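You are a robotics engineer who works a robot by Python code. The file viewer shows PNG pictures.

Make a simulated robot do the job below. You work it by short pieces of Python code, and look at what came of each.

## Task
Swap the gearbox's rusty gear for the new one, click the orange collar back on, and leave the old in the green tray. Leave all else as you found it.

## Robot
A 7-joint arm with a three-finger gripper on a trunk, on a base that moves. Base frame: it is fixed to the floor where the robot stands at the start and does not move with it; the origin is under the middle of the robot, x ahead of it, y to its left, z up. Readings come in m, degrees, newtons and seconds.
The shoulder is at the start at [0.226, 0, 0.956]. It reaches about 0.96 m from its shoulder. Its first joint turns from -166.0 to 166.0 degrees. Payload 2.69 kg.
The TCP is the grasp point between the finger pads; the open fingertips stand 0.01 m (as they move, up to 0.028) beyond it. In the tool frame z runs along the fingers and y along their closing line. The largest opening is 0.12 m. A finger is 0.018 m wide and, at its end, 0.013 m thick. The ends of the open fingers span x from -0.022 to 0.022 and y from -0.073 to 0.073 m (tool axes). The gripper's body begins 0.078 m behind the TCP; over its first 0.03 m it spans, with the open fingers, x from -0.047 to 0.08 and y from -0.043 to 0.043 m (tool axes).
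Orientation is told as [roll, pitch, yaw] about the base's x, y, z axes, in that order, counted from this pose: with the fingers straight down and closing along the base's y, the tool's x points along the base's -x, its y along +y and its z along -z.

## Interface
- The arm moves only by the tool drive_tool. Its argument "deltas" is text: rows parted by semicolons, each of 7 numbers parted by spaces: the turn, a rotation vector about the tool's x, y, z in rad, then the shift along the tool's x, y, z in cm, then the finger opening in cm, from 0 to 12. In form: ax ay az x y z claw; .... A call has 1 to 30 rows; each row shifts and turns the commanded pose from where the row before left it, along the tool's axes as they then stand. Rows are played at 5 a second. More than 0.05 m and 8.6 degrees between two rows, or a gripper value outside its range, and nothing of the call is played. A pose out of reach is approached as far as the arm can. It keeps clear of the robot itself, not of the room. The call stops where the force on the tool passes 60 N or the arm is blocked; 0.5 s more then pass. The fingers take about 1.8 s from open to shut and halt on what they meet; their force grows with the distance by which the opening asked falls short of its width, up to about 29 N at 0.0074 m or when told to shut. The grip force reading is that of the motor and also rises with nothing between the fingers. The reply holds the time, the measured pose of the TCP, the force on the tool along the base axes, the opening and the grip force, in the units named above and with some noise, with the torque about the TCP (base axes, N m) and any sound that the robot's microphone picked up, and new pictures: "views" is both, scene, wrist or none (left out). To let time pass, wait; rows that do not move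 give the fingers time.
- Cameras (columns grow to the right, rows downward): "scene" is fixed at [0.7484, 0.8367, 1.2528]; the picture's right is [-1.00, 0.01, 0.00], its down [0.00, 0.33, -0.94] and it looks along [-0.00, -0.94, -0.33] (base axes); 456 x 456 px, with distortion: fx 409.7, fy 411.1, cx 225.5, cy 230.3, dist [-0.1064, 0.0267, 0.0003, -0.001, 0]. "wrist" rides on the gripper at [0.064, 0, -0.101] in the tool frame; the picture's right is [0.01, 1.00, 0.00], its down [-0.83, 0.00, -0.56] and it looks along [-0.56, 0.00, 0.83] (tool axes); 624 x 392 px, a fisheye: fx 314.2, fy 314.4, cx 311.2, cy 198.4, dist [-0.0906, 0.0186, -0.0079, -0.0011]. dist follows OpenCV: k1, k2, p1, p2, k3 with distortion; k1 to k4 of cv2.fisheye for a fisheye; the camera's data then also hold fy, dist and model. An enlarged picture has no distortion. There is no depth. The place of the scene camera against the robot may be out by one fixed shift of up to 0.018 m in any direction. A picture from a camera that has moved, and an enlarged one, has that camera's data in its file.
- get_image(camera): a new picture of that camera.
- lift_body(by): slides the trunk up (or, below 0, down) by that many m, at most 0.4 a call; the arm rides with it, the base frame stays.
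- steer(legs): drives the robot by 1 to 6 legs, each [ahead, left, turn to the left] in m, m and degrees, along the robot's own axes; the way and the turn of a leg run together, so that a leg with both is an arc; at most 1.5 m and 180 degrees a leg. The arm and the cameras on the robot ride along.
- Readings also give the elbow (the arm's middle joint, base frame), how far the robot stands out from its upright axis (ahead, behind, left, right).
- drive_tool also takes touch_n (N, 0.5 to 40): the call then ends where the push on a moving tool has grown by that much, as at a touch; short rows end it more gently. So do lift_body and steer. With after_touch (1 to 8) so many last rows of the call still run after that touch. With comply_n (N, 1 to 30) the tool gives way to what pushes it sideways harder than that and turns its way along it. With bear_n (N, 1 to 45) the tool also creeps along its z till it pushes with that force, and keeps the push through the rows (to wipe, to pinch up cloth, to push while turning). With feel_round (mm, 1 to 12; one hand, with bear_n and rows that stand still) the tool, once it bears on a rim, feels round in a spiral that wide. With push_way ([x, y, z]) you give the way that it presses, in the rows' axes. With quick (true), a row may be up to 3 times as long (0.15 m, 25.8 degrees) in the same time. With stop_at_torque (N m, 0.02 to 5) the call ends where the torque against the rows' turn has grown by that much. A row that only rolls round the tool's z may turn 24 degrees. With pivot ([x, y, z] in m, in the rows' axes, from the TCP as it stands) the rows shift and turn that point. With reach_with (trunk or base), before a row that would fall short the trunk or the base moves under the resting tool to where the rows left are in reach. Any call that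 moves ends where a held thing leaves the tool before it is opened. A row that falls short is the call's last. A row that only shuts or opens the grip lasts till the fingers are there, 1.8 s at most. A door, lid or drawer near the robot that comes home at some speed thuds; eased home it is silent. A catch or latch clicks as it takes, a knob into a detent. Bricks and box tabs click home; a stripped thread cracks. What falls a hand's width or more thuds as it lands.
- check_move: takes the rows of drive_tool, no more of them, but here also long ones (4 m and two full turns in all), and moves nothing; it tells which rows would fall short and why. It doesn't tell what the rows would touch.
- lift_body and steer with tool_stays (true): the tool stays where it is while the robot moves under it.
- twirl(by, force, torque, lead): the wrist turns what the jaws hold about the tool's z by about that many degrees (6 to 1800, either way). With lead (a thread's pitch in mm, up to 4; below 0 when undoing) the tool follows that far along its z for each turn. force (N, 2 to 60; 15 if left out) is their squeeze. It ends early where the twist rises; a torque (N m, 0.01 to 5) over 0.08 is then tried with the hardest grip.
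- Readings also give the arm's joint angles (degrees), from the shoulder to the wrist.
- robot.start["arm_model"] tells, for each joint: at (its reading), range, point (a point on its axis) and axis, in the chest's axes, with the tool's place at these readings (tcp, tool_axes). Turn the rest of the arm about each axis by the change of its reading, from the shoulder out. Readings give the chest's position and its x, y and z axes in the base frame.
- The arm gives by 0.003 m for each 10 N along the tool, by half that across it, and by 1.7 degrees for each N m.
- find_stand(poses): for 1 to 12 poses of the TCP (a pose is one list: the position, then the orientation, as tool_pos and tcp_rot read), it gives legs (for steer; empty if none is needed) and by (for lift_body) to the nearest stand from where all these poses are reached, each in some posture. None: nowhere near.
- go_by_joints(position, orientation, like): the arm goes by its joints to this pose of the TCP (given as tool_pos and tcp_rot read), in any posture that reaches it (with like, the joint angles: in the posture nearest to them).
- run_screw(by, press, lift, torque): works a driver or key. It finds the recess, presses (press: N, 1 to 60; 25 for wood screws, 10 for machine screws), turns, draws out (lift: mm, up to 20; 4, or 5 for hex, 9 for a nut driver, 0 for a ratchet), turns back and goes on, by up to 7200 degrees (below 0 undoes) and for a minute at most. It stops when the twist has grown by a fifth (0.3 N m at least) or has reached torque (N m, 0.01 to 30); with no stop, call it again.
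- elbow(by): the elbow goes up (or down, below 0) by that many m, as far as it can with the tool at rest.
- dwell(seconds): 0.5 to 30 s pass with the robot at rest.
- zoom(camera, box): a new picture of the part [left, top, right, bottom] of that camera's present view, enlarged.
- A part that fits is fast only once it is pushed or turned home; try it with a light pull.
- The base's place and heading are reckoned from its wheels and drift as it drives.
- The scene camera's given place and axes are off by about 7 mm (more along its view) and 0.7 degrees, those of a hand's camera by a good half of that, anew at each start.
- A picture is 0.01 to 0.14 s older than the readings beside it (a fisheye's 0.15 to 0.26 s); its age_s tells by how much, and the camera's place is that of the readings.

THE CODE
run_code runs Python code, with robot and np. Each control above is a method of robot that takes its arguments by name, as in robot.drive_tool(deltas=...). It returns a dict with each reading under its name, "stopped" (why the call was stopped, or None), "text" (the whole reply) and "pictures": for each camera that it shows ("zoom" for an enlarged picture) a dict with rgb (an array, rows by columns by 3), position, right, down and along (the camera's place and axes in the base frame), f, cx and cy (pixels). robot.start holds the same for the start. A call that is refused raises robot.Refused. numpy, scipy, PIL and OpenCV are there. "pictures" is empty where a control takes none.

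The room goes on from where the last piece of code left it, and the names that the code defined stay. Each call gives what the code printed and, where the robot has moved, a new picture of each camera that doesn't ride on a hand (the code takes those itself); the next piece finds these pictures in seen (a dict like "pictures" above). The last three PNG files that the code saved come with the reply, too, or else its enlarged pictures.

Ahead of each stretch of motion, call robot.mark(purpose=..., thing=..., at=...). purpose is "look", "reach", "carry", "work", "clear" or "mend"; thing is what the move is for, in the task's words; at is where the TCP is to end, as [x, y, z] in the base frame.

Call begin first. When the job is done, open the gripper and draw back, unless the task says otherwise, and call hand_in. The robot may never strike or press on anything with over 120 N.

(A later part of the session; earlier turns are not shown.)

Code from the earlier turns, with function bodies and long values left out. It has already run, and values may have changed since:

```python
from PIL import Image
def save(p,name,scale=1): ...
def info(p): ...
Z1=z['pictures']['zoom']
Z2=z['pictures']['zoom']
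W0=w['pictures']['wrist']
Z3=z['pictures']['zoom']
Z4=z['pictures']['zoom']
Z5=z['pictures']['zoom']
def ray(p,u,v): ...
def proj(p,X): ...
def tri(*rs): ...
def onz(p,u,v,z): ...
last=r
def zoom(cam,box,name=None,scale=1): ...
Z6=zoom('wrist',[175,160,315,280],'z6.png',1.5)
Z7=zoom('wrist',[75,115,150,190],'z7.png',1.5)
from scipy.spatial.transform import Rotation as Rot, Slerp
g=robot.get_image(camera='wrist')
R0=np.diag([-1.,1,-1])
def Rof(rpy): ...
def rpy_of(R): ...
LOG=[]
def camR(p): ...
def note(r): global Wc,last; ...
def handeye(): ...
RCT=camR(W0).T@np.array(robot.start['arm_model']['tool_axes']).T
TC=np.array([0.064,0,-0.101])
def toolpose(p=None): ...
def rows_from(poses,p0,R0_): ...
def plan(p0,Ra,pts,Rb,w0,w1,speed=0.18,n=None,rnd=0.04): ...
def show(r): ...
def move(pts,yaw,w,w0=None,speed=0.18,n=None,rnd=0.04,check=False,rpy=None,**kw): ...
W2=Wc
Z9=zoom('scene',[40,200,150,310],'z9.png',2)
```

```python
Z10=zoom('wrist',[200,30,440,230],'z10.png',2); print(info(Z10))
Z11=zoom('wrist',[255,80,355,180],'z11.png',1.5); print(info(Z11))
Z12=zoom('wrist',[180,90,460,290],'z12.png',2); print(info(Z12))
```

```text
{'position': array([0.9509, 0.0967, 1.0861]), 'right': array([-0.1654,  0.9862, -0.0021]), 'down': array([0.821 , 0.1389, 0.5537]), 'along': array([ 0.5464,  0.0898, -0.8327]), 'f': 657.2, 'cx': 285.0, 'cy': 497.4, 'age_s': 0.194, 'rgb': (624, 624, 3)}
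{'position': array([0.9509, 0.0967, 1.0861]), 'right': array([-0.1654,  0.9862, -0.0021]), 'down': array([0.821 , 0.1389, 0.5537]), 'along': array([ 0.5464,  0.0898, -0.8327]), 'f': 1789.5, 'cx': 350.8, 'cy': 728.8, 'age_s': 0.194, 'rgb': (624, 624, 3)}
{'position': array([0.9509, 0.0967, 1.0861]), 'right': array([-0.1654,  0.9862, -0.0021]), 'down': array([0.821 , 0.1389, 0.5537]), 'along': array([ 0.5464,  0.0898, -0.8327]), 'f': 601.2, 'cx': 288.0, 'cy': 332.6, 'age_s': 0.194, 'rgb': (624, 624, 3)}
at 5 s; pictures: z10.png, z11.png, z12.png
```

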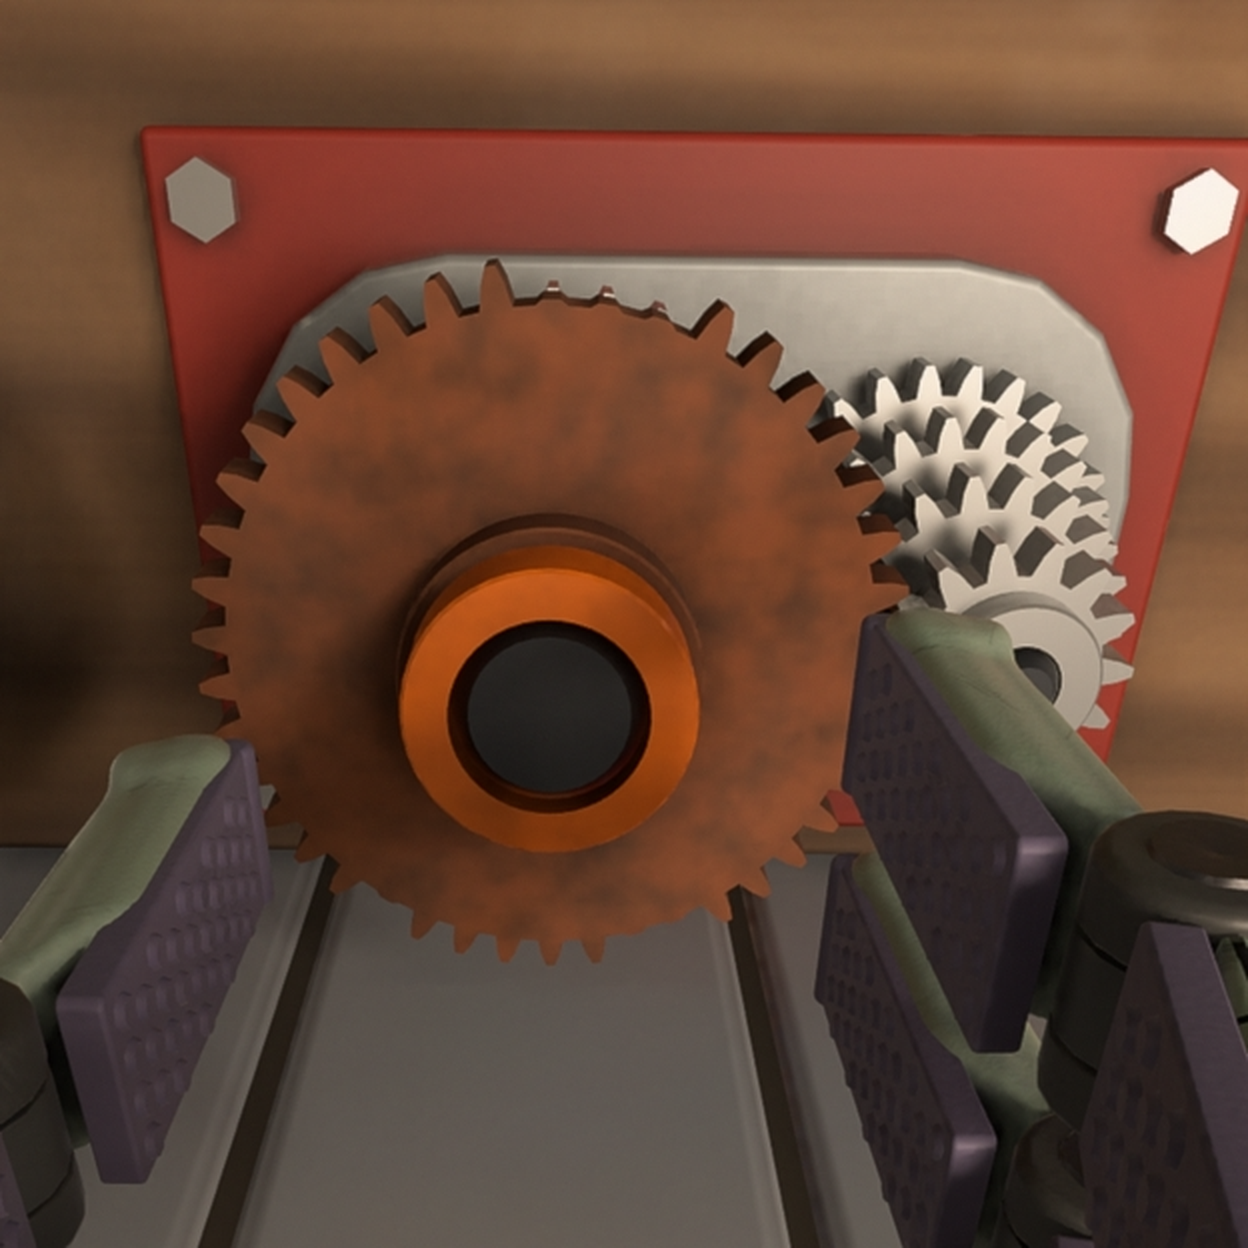

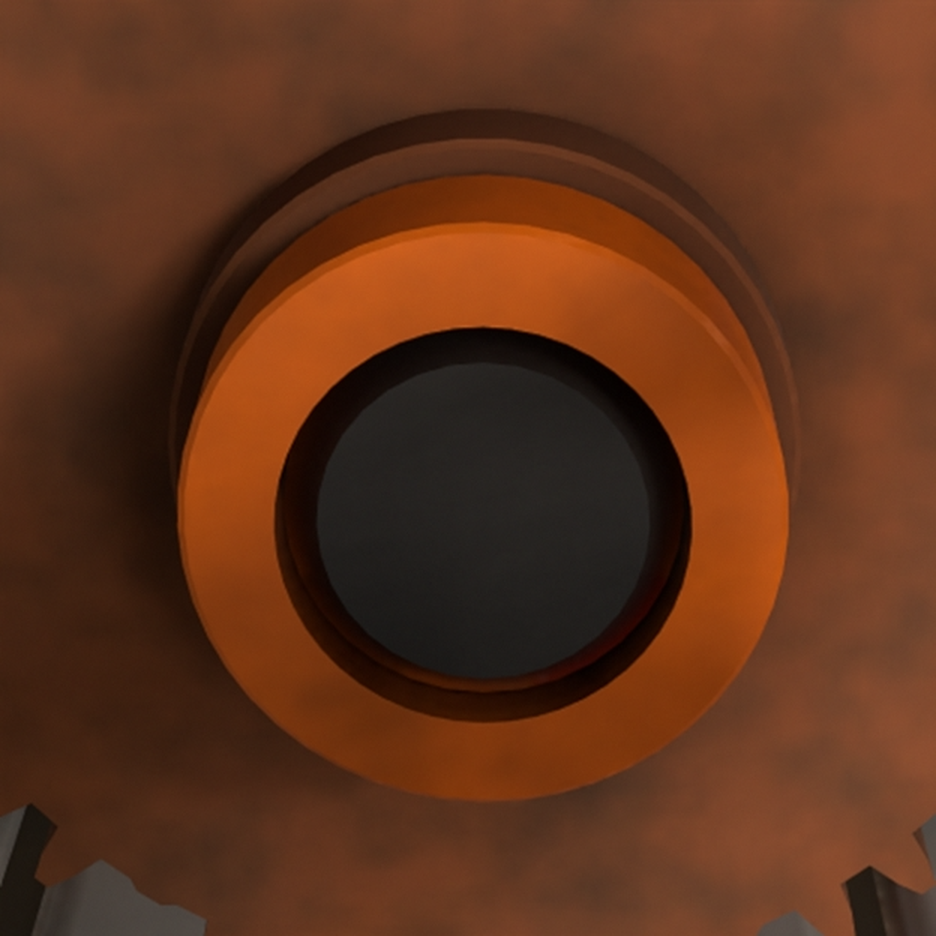

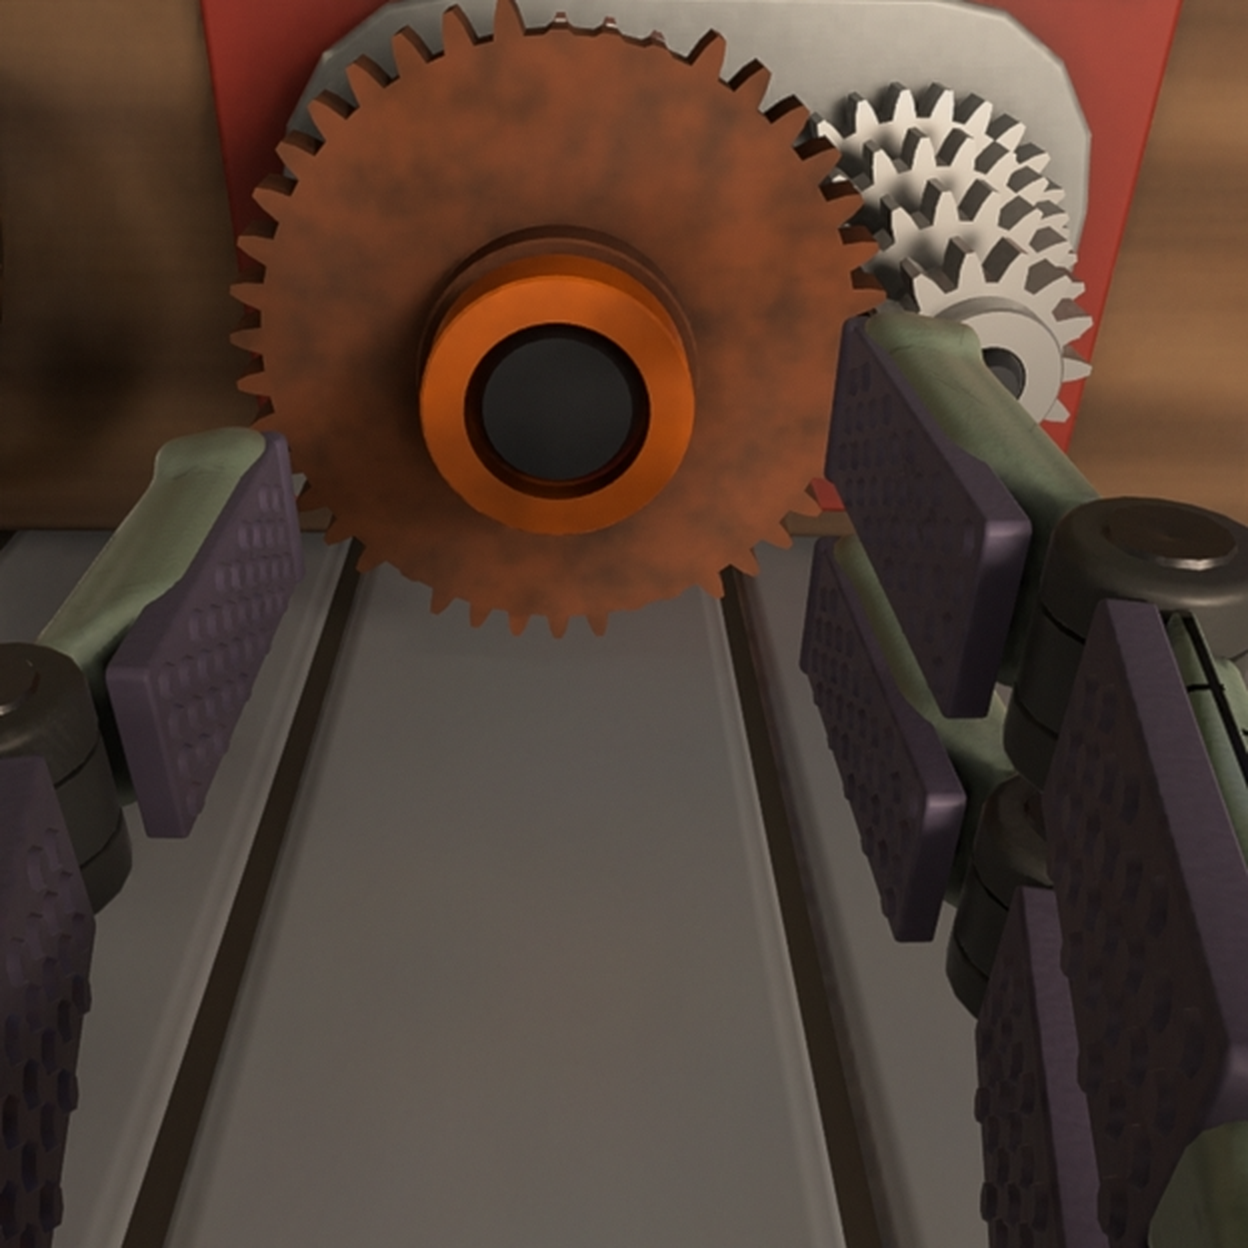

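```python
from scipy.optimize import least_squares
def S_(u,v,s): return ((u+0.5)/s-0.5,(v+0.5)/s-0.5)
def circfit(P):
    P=np.asarray(P)[:,:2]; A=np.c_[2*P,np.ones(len(P))]; s=np.linalg.lstsq(A,(P**2).sum(1),rcond=None)[0]
    r=np.sqrt(s[2]+s[0]**2+s[1]**2); return s[:2],r,np.std(np.linalg.norm(P-s[:2],axis=1))
inner=[(275,523),(692,523),(483,326),(483,723)]
for z in (0.905,0.908,0.911,0.914):
    print(z,circfit([onz(Z11,*S_(u,v,1.5),z) for u,v in inner]),circfit([onz(Z11,*S_(u,v,1.5),z) for u,v in [(178,520),(790,520),(483,222),(483,802)]]))
c=circfit([onz(Z11,*S_(u,v,1.5),0.911) for u,v in inner])[0]; uv=proj(Z11,[*c,0.911])[0]
print('collar',tri(ray(Z11,*uv),ray(Z6,*S_(336,704,1.5))),tri(ray(Z11,*uv),ray(Z3,251,470)),tri(ray(Z11,*uv),ray(Z5,220,107)))
print('bolt1',tri(ray(Z10,*S_(200,200,2)),ray(Z6,*S_(123,302,1.5))),tri(ray(Z10,*S_(200,200,2)),ray(Z3,101,185)))
print('bolt2',tri(ray(Z10,*S_(1202,211,2)),ray(Z6,*S_(798,215,1.5))),tri(ray(Z10,*S_(1202,211,2)),ray(Z3,507,145)))
p,R=toolpose()
obs=np.array([S_(u,v,2) for u,v in [(287,436),(303,573),(843,321),(826,474),(817,541),(800,663)]])
def f(x):
    dx,dy,zt,hw=x; h=0.0298
    P=np.array([[hw,-h,0],[-hw,-h,0],[0.022,h,0],[0.004,h,0],[-0.004,h,0],[-0.022,h,0]])+[dx,dy,zt]
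    return (proj(Z12,p+P@R.T)-obs).ravel()
s=least_squares(f,[0,0,0.025,0.009]); print(s.x,s.fun)
print('tip centre world',p+R@s.x[:3])
```

```text
0.905 (array([1.023 , 0.1053]), np.float64(0.014843546060848692), np.float64(2.2016051159329252e-05)) (array([1.0228, 0.1053]), np.float64(0.021684677727344052), np.float64(3.888378112229665e-05))
0.908 (array([1.0218, 0.1052]), np.float64(0.014597656286197936), np.float64(2.1651345728799572e-05)) (array([1.0216, 0.1052]), np.float64(0.021325461641303143), np.float64(3.823965443339336e-05))
0.911 (array([1.0206, 0.105 ]), np.float64(0.014351766511630885), np.float64(2.128664029821625e-05)) (array([1.0204, 0.105 ]), np.float64(0.020966245555237226), np.float64(3.7595527744470095e-05))
0.914 (array([1.0194, 0.1049]), np.float64(0.014105876736937686), np.float64(2.0921934867628482e-05)) (array([1.0192, 0.1049]), np.float64(0.020607029469206943), np.float64(3.6951401055499926e-05))
collar (array([1.0205, 0.1046, 0.9102]), [0.0006035317647984271, 0.000603531764798486]) (array([1.0223, 0.1052, 0.9068]), [5.6331691634357005e-05, 5.633169163438576e-05]) (array([1.0183, 0.1047, 0.9128]), [0.001540252709275991, 0.0015402527092754992])
bolt1 (array([0.9733, 0.0323, 0.8122]), [0.0005222459243976888, 0.0005222459243976655]) (array([0.9737, 0.0328, 0.8097]), [0.00053333462635397, 0.0005333346263539587])
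bolt2 (array([0.9453, 0.2089, 0.8137]), [0.00031255537347021456, 0.0003125553734701654]) (array([0.9454, 0.2101, 0.8107]), [0.000363227939218563, 0.00036322793921862186])
[ 0.0028 -0.0018  0.023   0.0086] [ 0.1313 -0.4681  1.4222 -0.7111  0.8331 -1.8763 -1.0814  1.1994 -0.7304
 -0.5984 -0.6632  2.8351]
tip centre world [1.0113 0.1045 0.9619]
at 5 s; pictures: none, as the robot has not moved
```

```python
def ony(p,u,v,y):
    o,d=ray(p,u,v); return o+d*(y-o[1])/d[1]
Z13=zoom('scene',[55,228,125,298],'z13.png',2); print(info(Z13))
print(ony(Z9,*S_(408,584,2),0.105))
for uv in [(335,470),(450,464)]: print(ony(Z9,*S_(*uv,2),0.105+0.039))
Z14=zoom('wrist',[190,130,300,245],'z14.png',1.5)
Z15=zoom('wrist',[330,105,470,275],'z15.png',1.5)
```

```text
{'position': array([0.7484, 0.8367, 1.2528]), 'right': array([-1.    ,  0.0052,  0.    ]), 'down': array([ 0.0017,  0.3294, -0.9442]), 'along': array([-0.0049, -0.9442, -0.3294]), 'f': 2562.8, 'cx': 1088.0, 'cy': 20.0, 'age_s': 0.035, 'rgb': (456, 456, 3)}
[1.0164 0.105  0.9125]
[1.0157 0.144  0.9594]
[0.9892 0.144  0.9608]
at 5 s; pictures: z13.png, z14.png, z15.png
```

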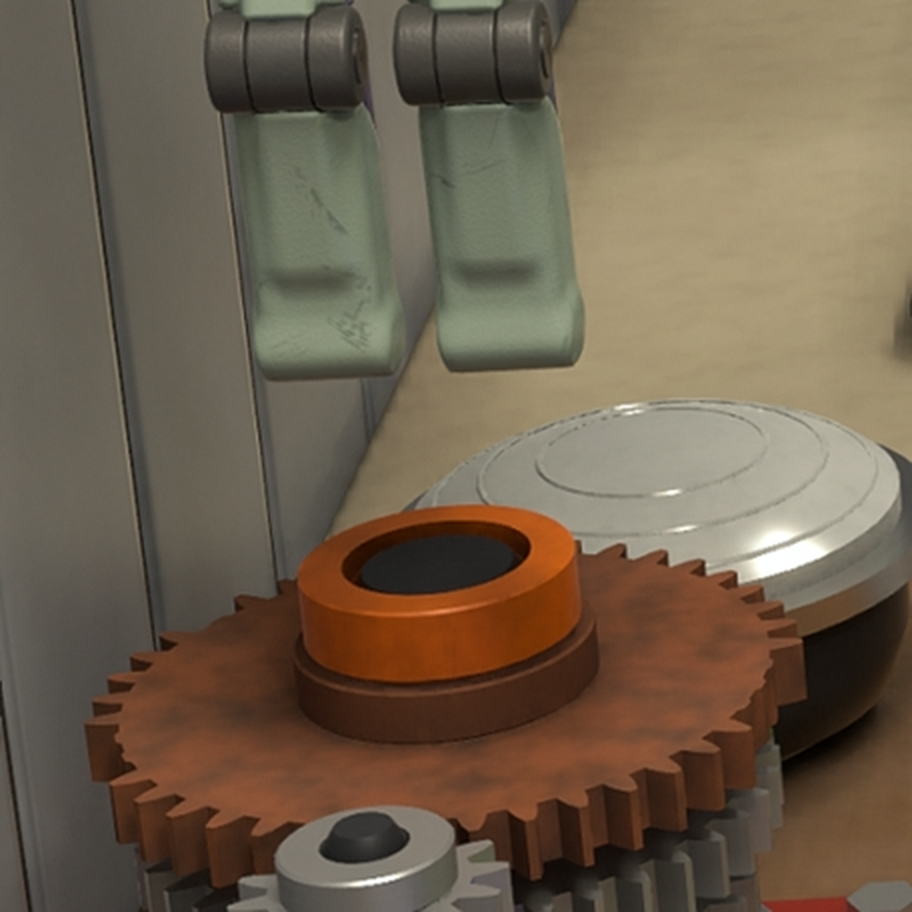

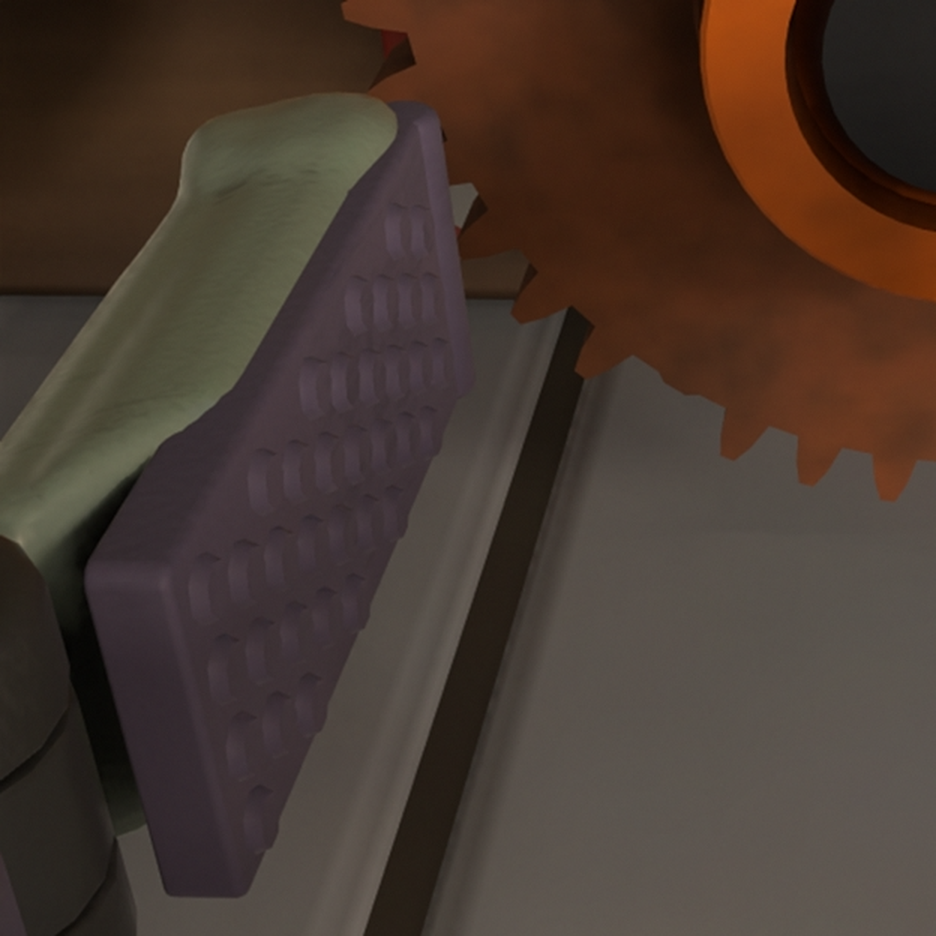

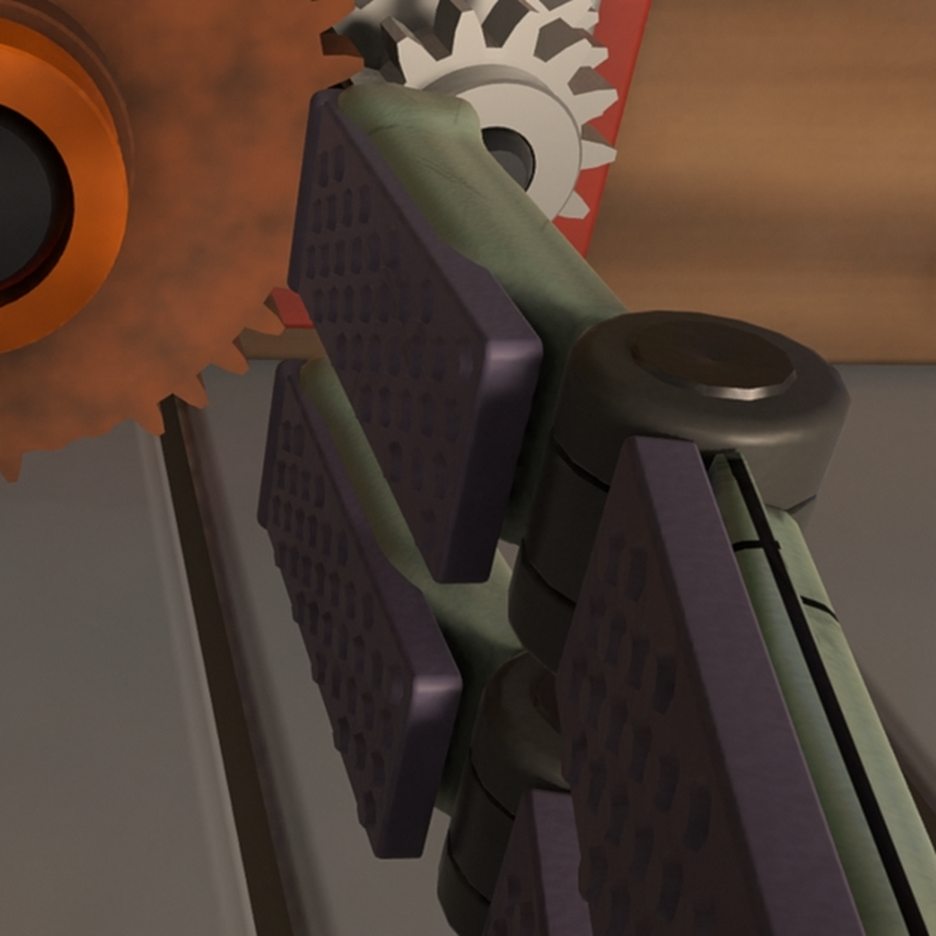

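```python
robot.mark(purpose='reach',thing='orange collar',at=[1.0219,0.107,0.929])
move([[1.0215,0.107,0.96],[1.0219,0.107,0.929]],9,6.0,speed=0.07,rnd=0.015)
W3=Wc
Z16=zoom('scene',[55,240,125,310],'z16.png',2)
Z17=zoom('wrist',[180,90,460,290],'z17.png',2)
```

```text
stopped None | t 6.9 | pos [1.0221, 0.1061, 0.9283] cam-pos [1.0206 0.1062 0.9283] rpy [-0.03  0.13  9.01] | F [0.4, 0.0, -0.2] T [-0.01, 0.01, 0.01] | w 0.0595 gf 0.0 | q [45.1, 106.4, -74.0, 95.6, -71.6, 103.8, -133.8]
    joints allow a turn about the tool's z of : [310.0, -40.0]
at 7 s; pictures: scene, z16.png, z17.png
```

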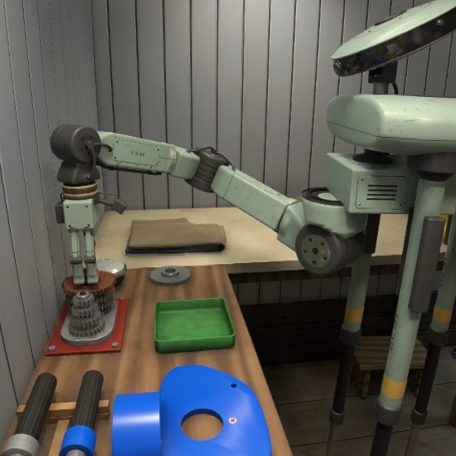

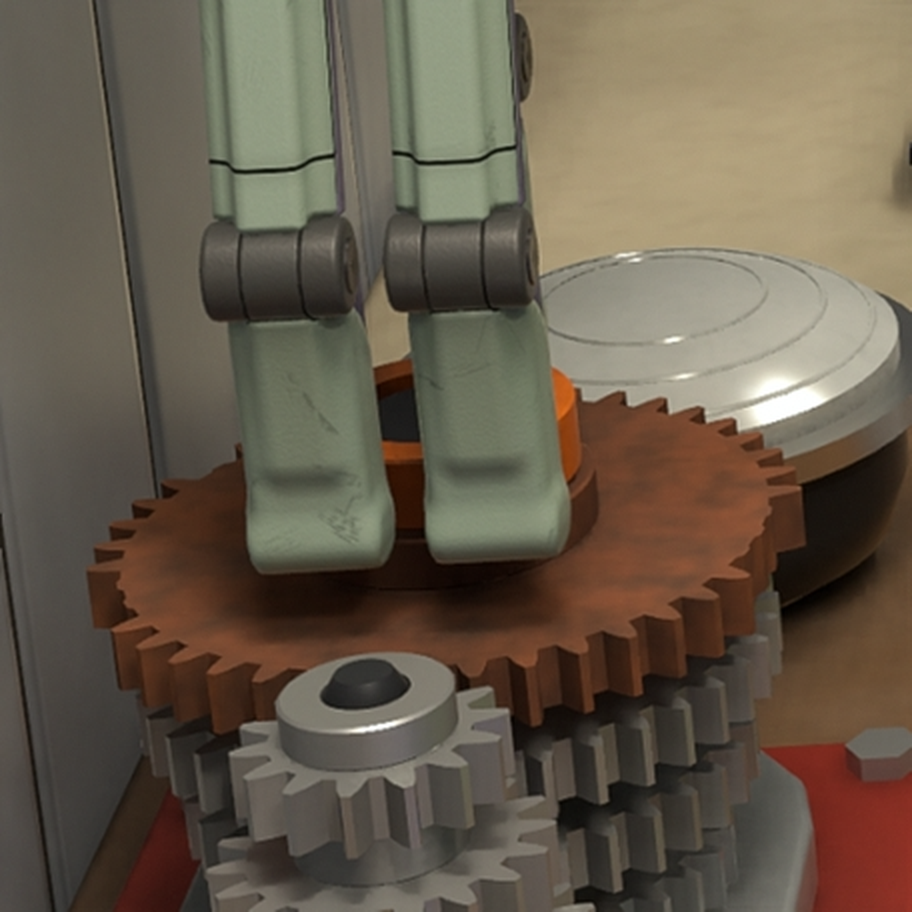

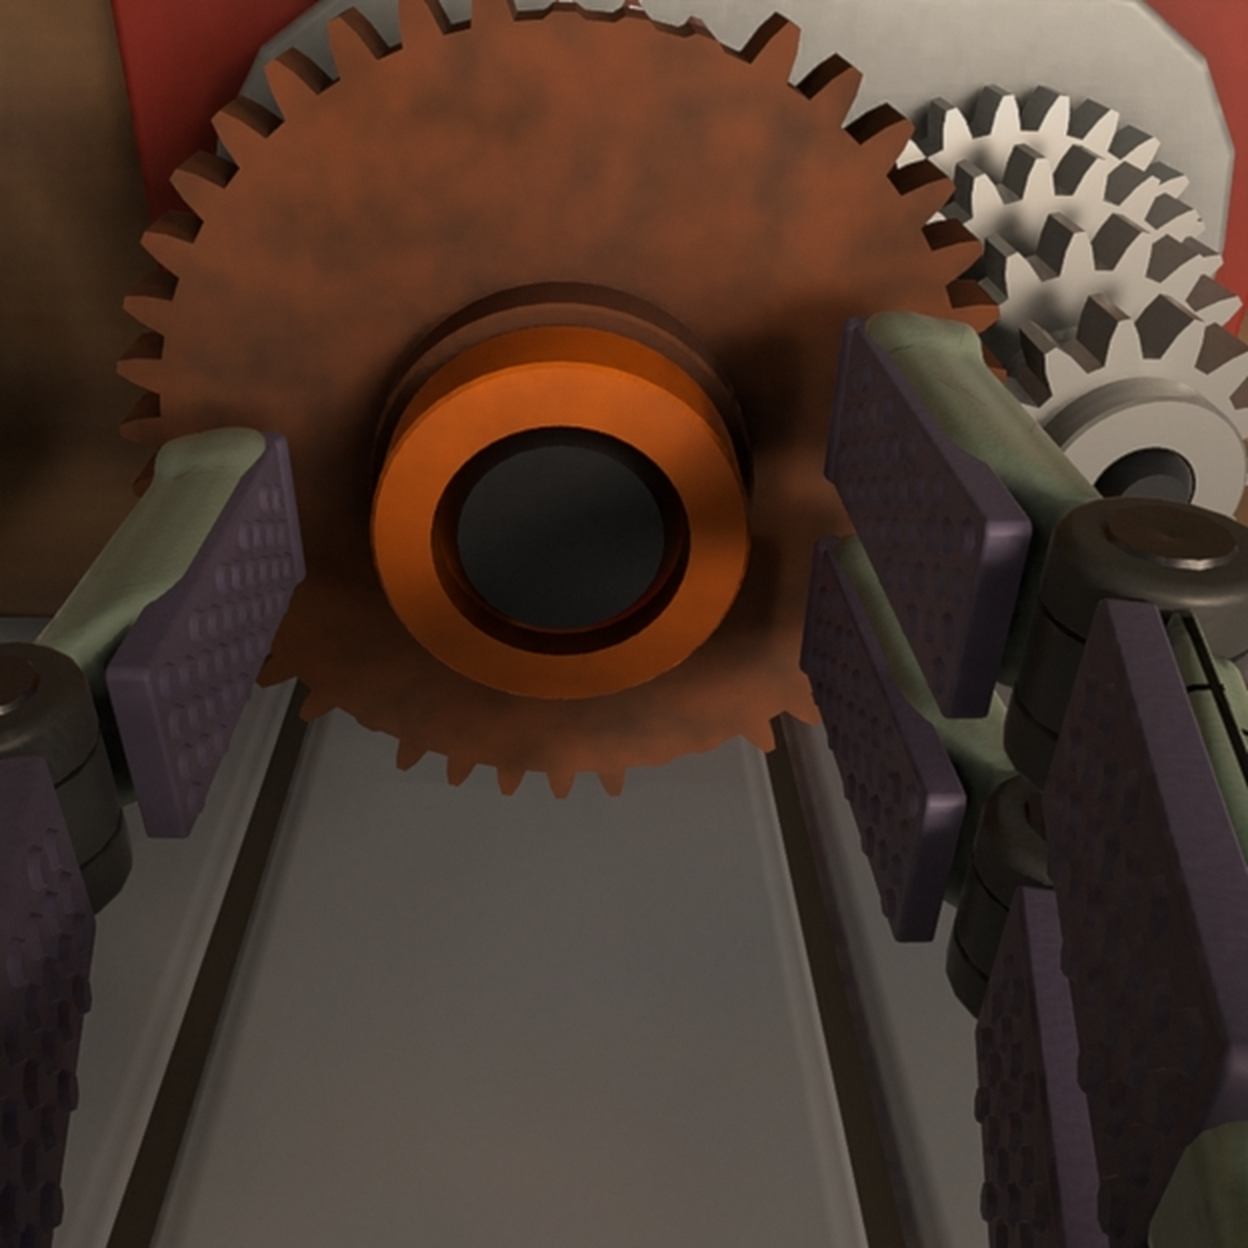

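```python
from scipy.ndimage import map_coordinates, gaussian_filter, gaussian_filter1d
def sample(p,X):
    uv=proj(p,X.reshape(-1,3)); im=p['rgb'].astype(float)
    return np.stack([map_coordinates(im[...,k],[uv[:,1],uv[:,0]],order=1,mode='constant') for k in range(3)],-1).reshape(*X.shape[:-1],3)
def ortho(p,c,z,half=0.08,res=0.00016,name=None):
    # top-down view: up = +x, left = +y
    s=np.arange(-half,half,res); Y,X=np.meshgrid(c[1]-s,c[0]-s)
    im=sample(p,np.stack([X,Y,np.full_like(X,z)],-1)).clip(0,255).astype(np.uint8)
    if name: Image.fromarray(im).save(name)
    return im
def edgecirc(p,c,z,r,win=0.0015,angs=None,it=3,verbose=False):
    angs=np.radians(np.arange(0,360,4) if angs is None else angs); c=np.array(c[:2],float)
    for i in range(it):
        rr=r+np.linspace(-win,win,61)
        X=np.stack([c[0]+np.outer(np.cos(angs),rr),c[1]+np.outer(np.sin(angs),rr),np.full((len(angs),61),z)],-1)
        G=np.linalg.norm(gaussian_filter1d(sample(p,X),2,axis=1,order=1),axis=-1)
        k=G.argmax(1); P=X[np.arange(len(angs)),k]; ok=np.ones(len(P),bool)
        for j in range(5):
            c,r,sd=circfit(P[ok]); e=np.abs(np.linalg.norm(P[:,:2]-c,axis=1)-r); ok=e<max(2.5*np.median(e),0.00008)
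        win=max(win*0.6,0.0006)
    return c,round(float(r),5),round(float(sd),5),int(ok.sum())
def with_r(p,c,z,r,rtrue):
    o=np.array(p['position']); return o+(np.array([c[0],c[1],z])-o)*rtrue/r
Z18=zoom('wrist',[245,115,365,235]); 
for z in (0.908,0.910,0.912):
    print(z,edgecirc(Z11,[1.021,0.105],z,0.0143,0.002),edgecirc(Z18,[1.021,0.105],z,0.0143,0.003))
p,R=toolpose(); print('tips',p+R@s.x[:3])
Z19=zoom('wrist',[170,50,520,260],'z19.png',2)
ortho(Z10,[1.021,0.125],0.890,name='o1.png');
ortho(Z19,[1.021,0.125],0.890,name='o2.png');
print(ony(Z16,*S_(320,573,2),0.105+0.039),ony(Z16,*S_(495,561,2),0.105+0.039))
```

```text
0.908 (array([1.0218, 0.1051]), 0.01457, 2e-05, 90) (array([1.0216, 0.1049]), 0.01474, 3e-05, 90)
0.91 (array([1.021, 0.105]), 0.01441, 2e-05, 90) (array([1.0206, 0.1048]), 0.0145, 3e-05, 90)
0.912 (array([1.0202, 0.1049]), 0.01425, 2e-05, 90) (array([1.0195, 0.1046]), 0.01426, 3e-05, 90)
tips [1.018  0.104  0.9052]
[1.0231 0.144  0.903 ] [0.9967 0.144  0.9049]
at 7 s; pictures: z19.png, o1.png, o2.png
```

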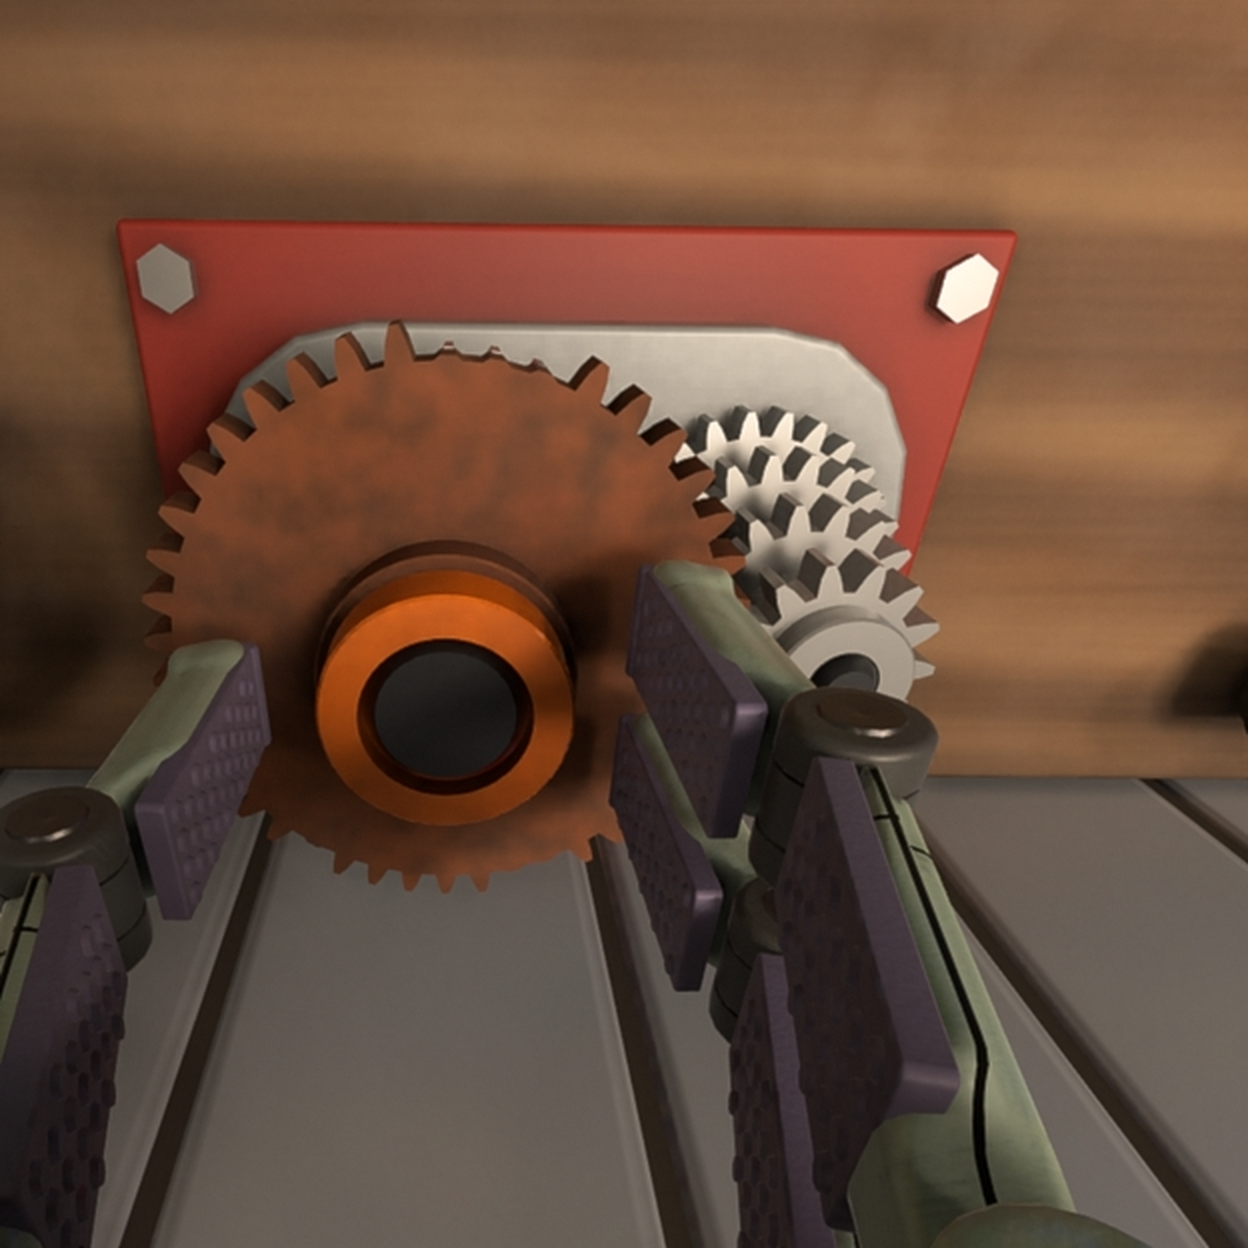

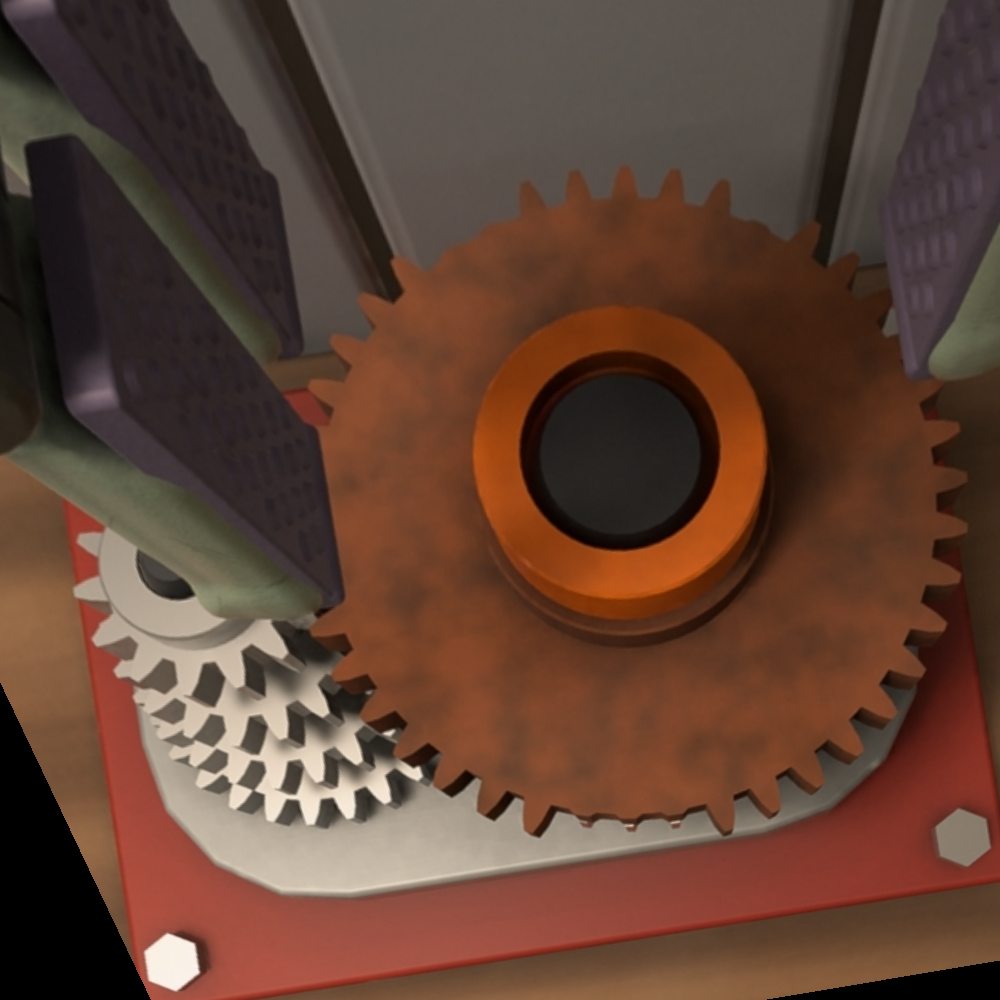

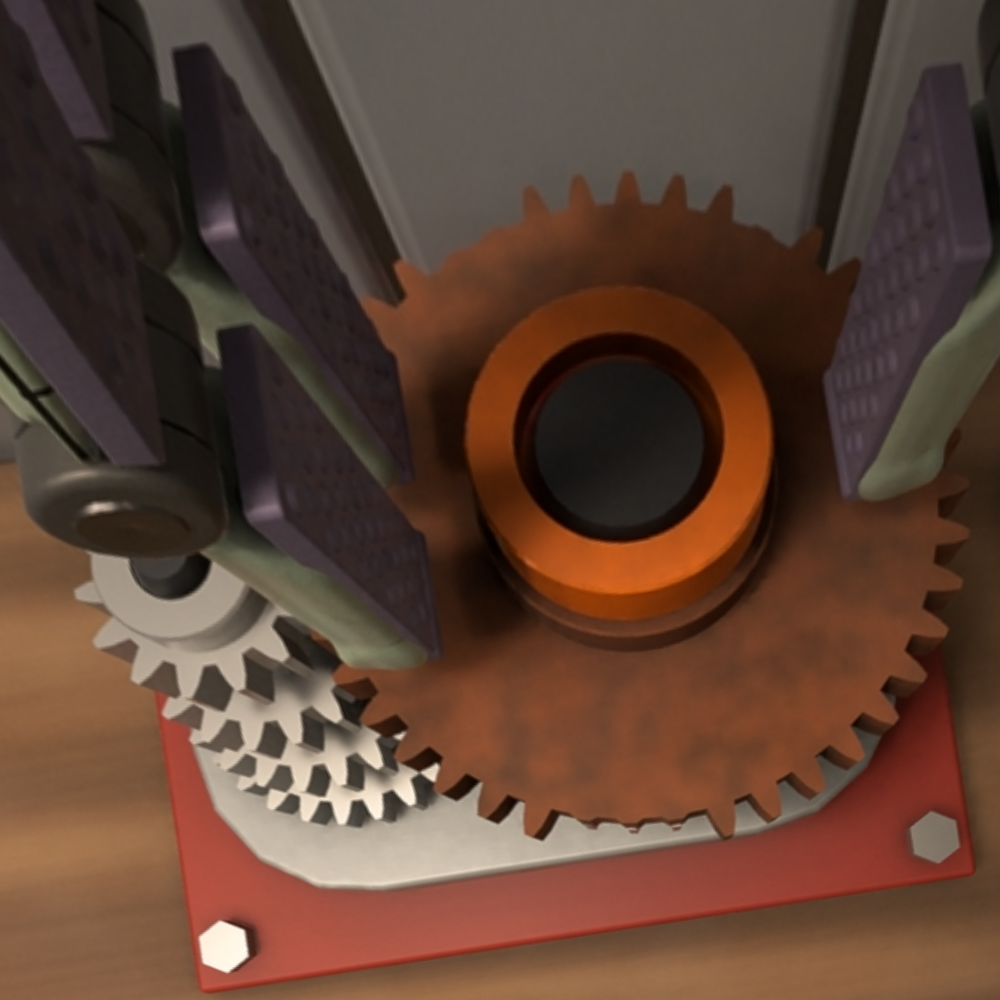

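```python
def rows(txt,**kw):
    r=robot.drive_tool(deltas=txt,**kw); note(r); show(r); return r
robot.mark(purpose='reach',thing='orange collar',at=[1.0215,0.1065,0.9285])
rows('0 0 0 0 0 0 3.0; 0 0 0 0 0 0 3.0; 0 0 0 0 0 0 3.0')
PC_grip=toolpose(); PC_read=last['tool_pos']
Z20=zoom('scene',[55,240,125,310],'z20.png',2)
Z21=zoom('wrist',[180,90,460,290],'z21.png',1.5)
Z22=zoom('wrist',[245,115,365,235]); print(edgecirc(Z22,[1.021,0.105],0.911,0.0143,0.003))
```

```text
stopped None | t 8.3 | pos [1.0221, 0.1056, 0.9283] cam-pos [1.0207 0.1057 0.9283] rpy [-0.11  0.13  9.08] | F [1.3, -1.5, -0.2] T [-0.06, -0.03, 0.05] | w 0.0412 gf 29.0 | q [45.1, 106.5, -74.0, 95.6, -71.6, 103.8, -133.9]
    mean force : [0.02, -1.17, 0.26]
    joints allow a turn about the tool's z of : [310.0, -40.0]
(array([1.0206, 0.1042]), 0.01449, 3e-05, 90)
at 8 s; pictures: scene, z20.png, z21.png
```

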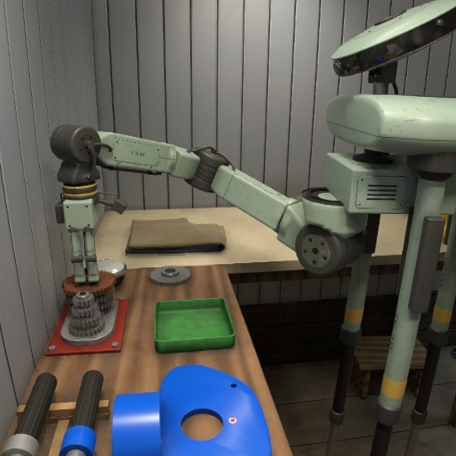

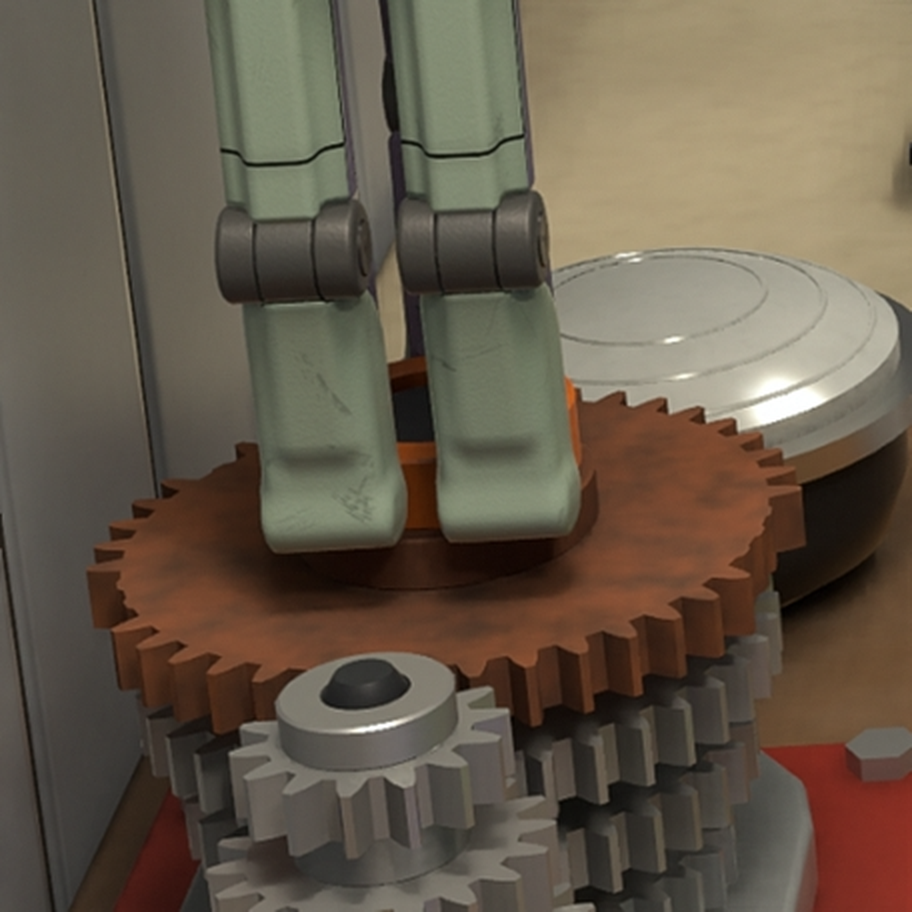

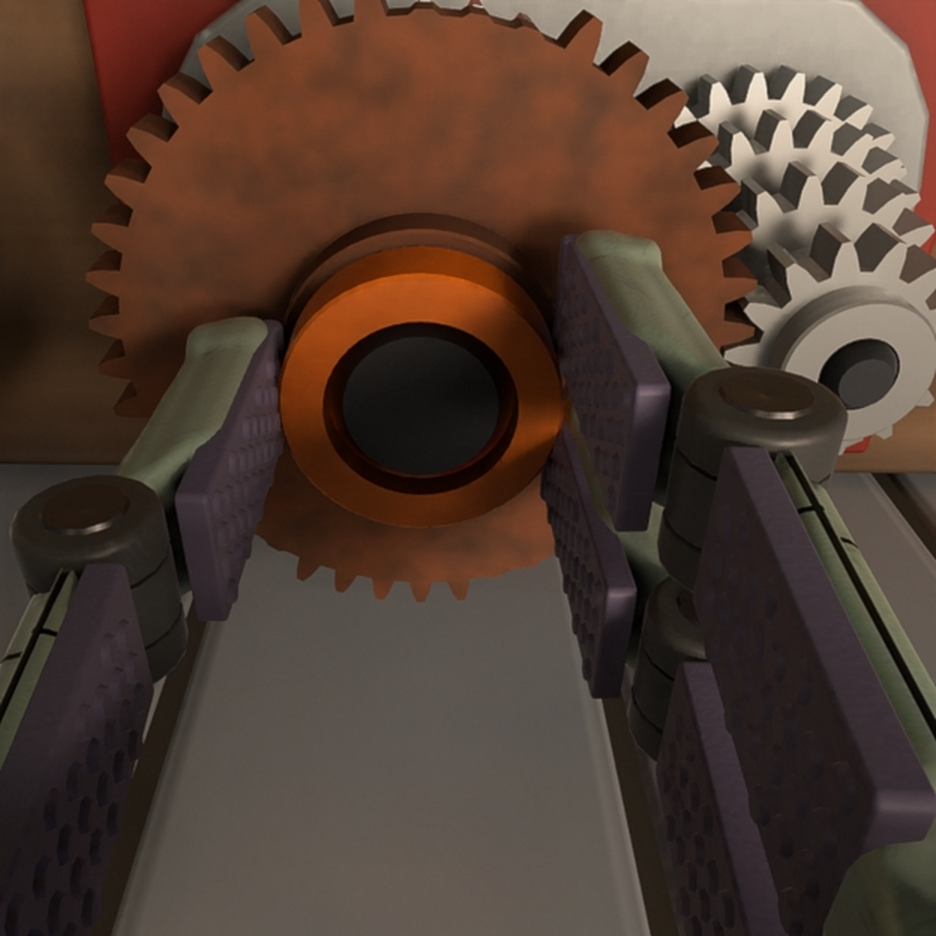

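```python
robot.mark(purpose='work',thing='orange collar',at=[1.0215,0.106,0.9635])
r=rows('; '.join(f'0 0 0 0 0 {-d} 3.0' for d in [0.1,0.2,0.2,0.25,0.25,0.3,0.4,0.5,0.5,0.5,0.3])); print(r['text'])
Z23=zoom('scene',[55,230,125,300],'z23.png',2)
Z24=zoom('wrist',[180,90,460,290],'z24.png',1.5)
Z25=zoom('wrist',[245,115,365,235]); p,R=toolpose(); print(edgecirc(Z25,[1.021,0.105],p[2]-0.0173,0.0143,0.003))
```

```text
stopped None | t 10.9 | pos [1.0233, 0.1084, 0.9642] cam-pos [1.0222 0.1067 0.9635] rpy [-0.03  0.05  9.01] | F [0.4, -0.6, -0.2] T [0.0, 0.0, 0.0] | w 0.0412 gf 28.9 | q [43.9, 109.1, -71.8, 91.8, -69.5, 106.7, -135.0]
    joints allow a turn about the tool's z of : [310.0, -40.0]
    heard : pop
t: 10.9
tool_pos: [1.0233, 0.1084, 0.9642]
tcp_rot: [0.0, 0.0, 9.1]
force: [0.4, -0.6, -0.2]
ft_torque: [0.0, 0.0, 0.0]
width: 0.0412
grasp_force: 28.9
joint angles: [43.9, 109.1, -71.8, 91.8, -69.5, 106.7, -135.0]
elbow: [0.7957, -0.1488, 1.0853]
joints allow a turn about the tool's z of: [310.0, -40.0]
trunk travel left (down, up): [-0.533, 0.08]
robot x, y, heading: [0.3072, 0.0585, 0.4]
stands out: [0.77, 0.306, 0.306, 0.306]
chest position: [0.4304, 0.0592, 0.9548]
chest axes: [[1.0, 0.0029, 0.0], [-0.0029, 1.0, 0.0], [0.0, 0.0, 1.0]]
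heard: pop
(array([1.0221, 0.1053]), 0.01452, 2e-05, 85)
at 11 s; pictures: scene, z23.png, z24.png
```

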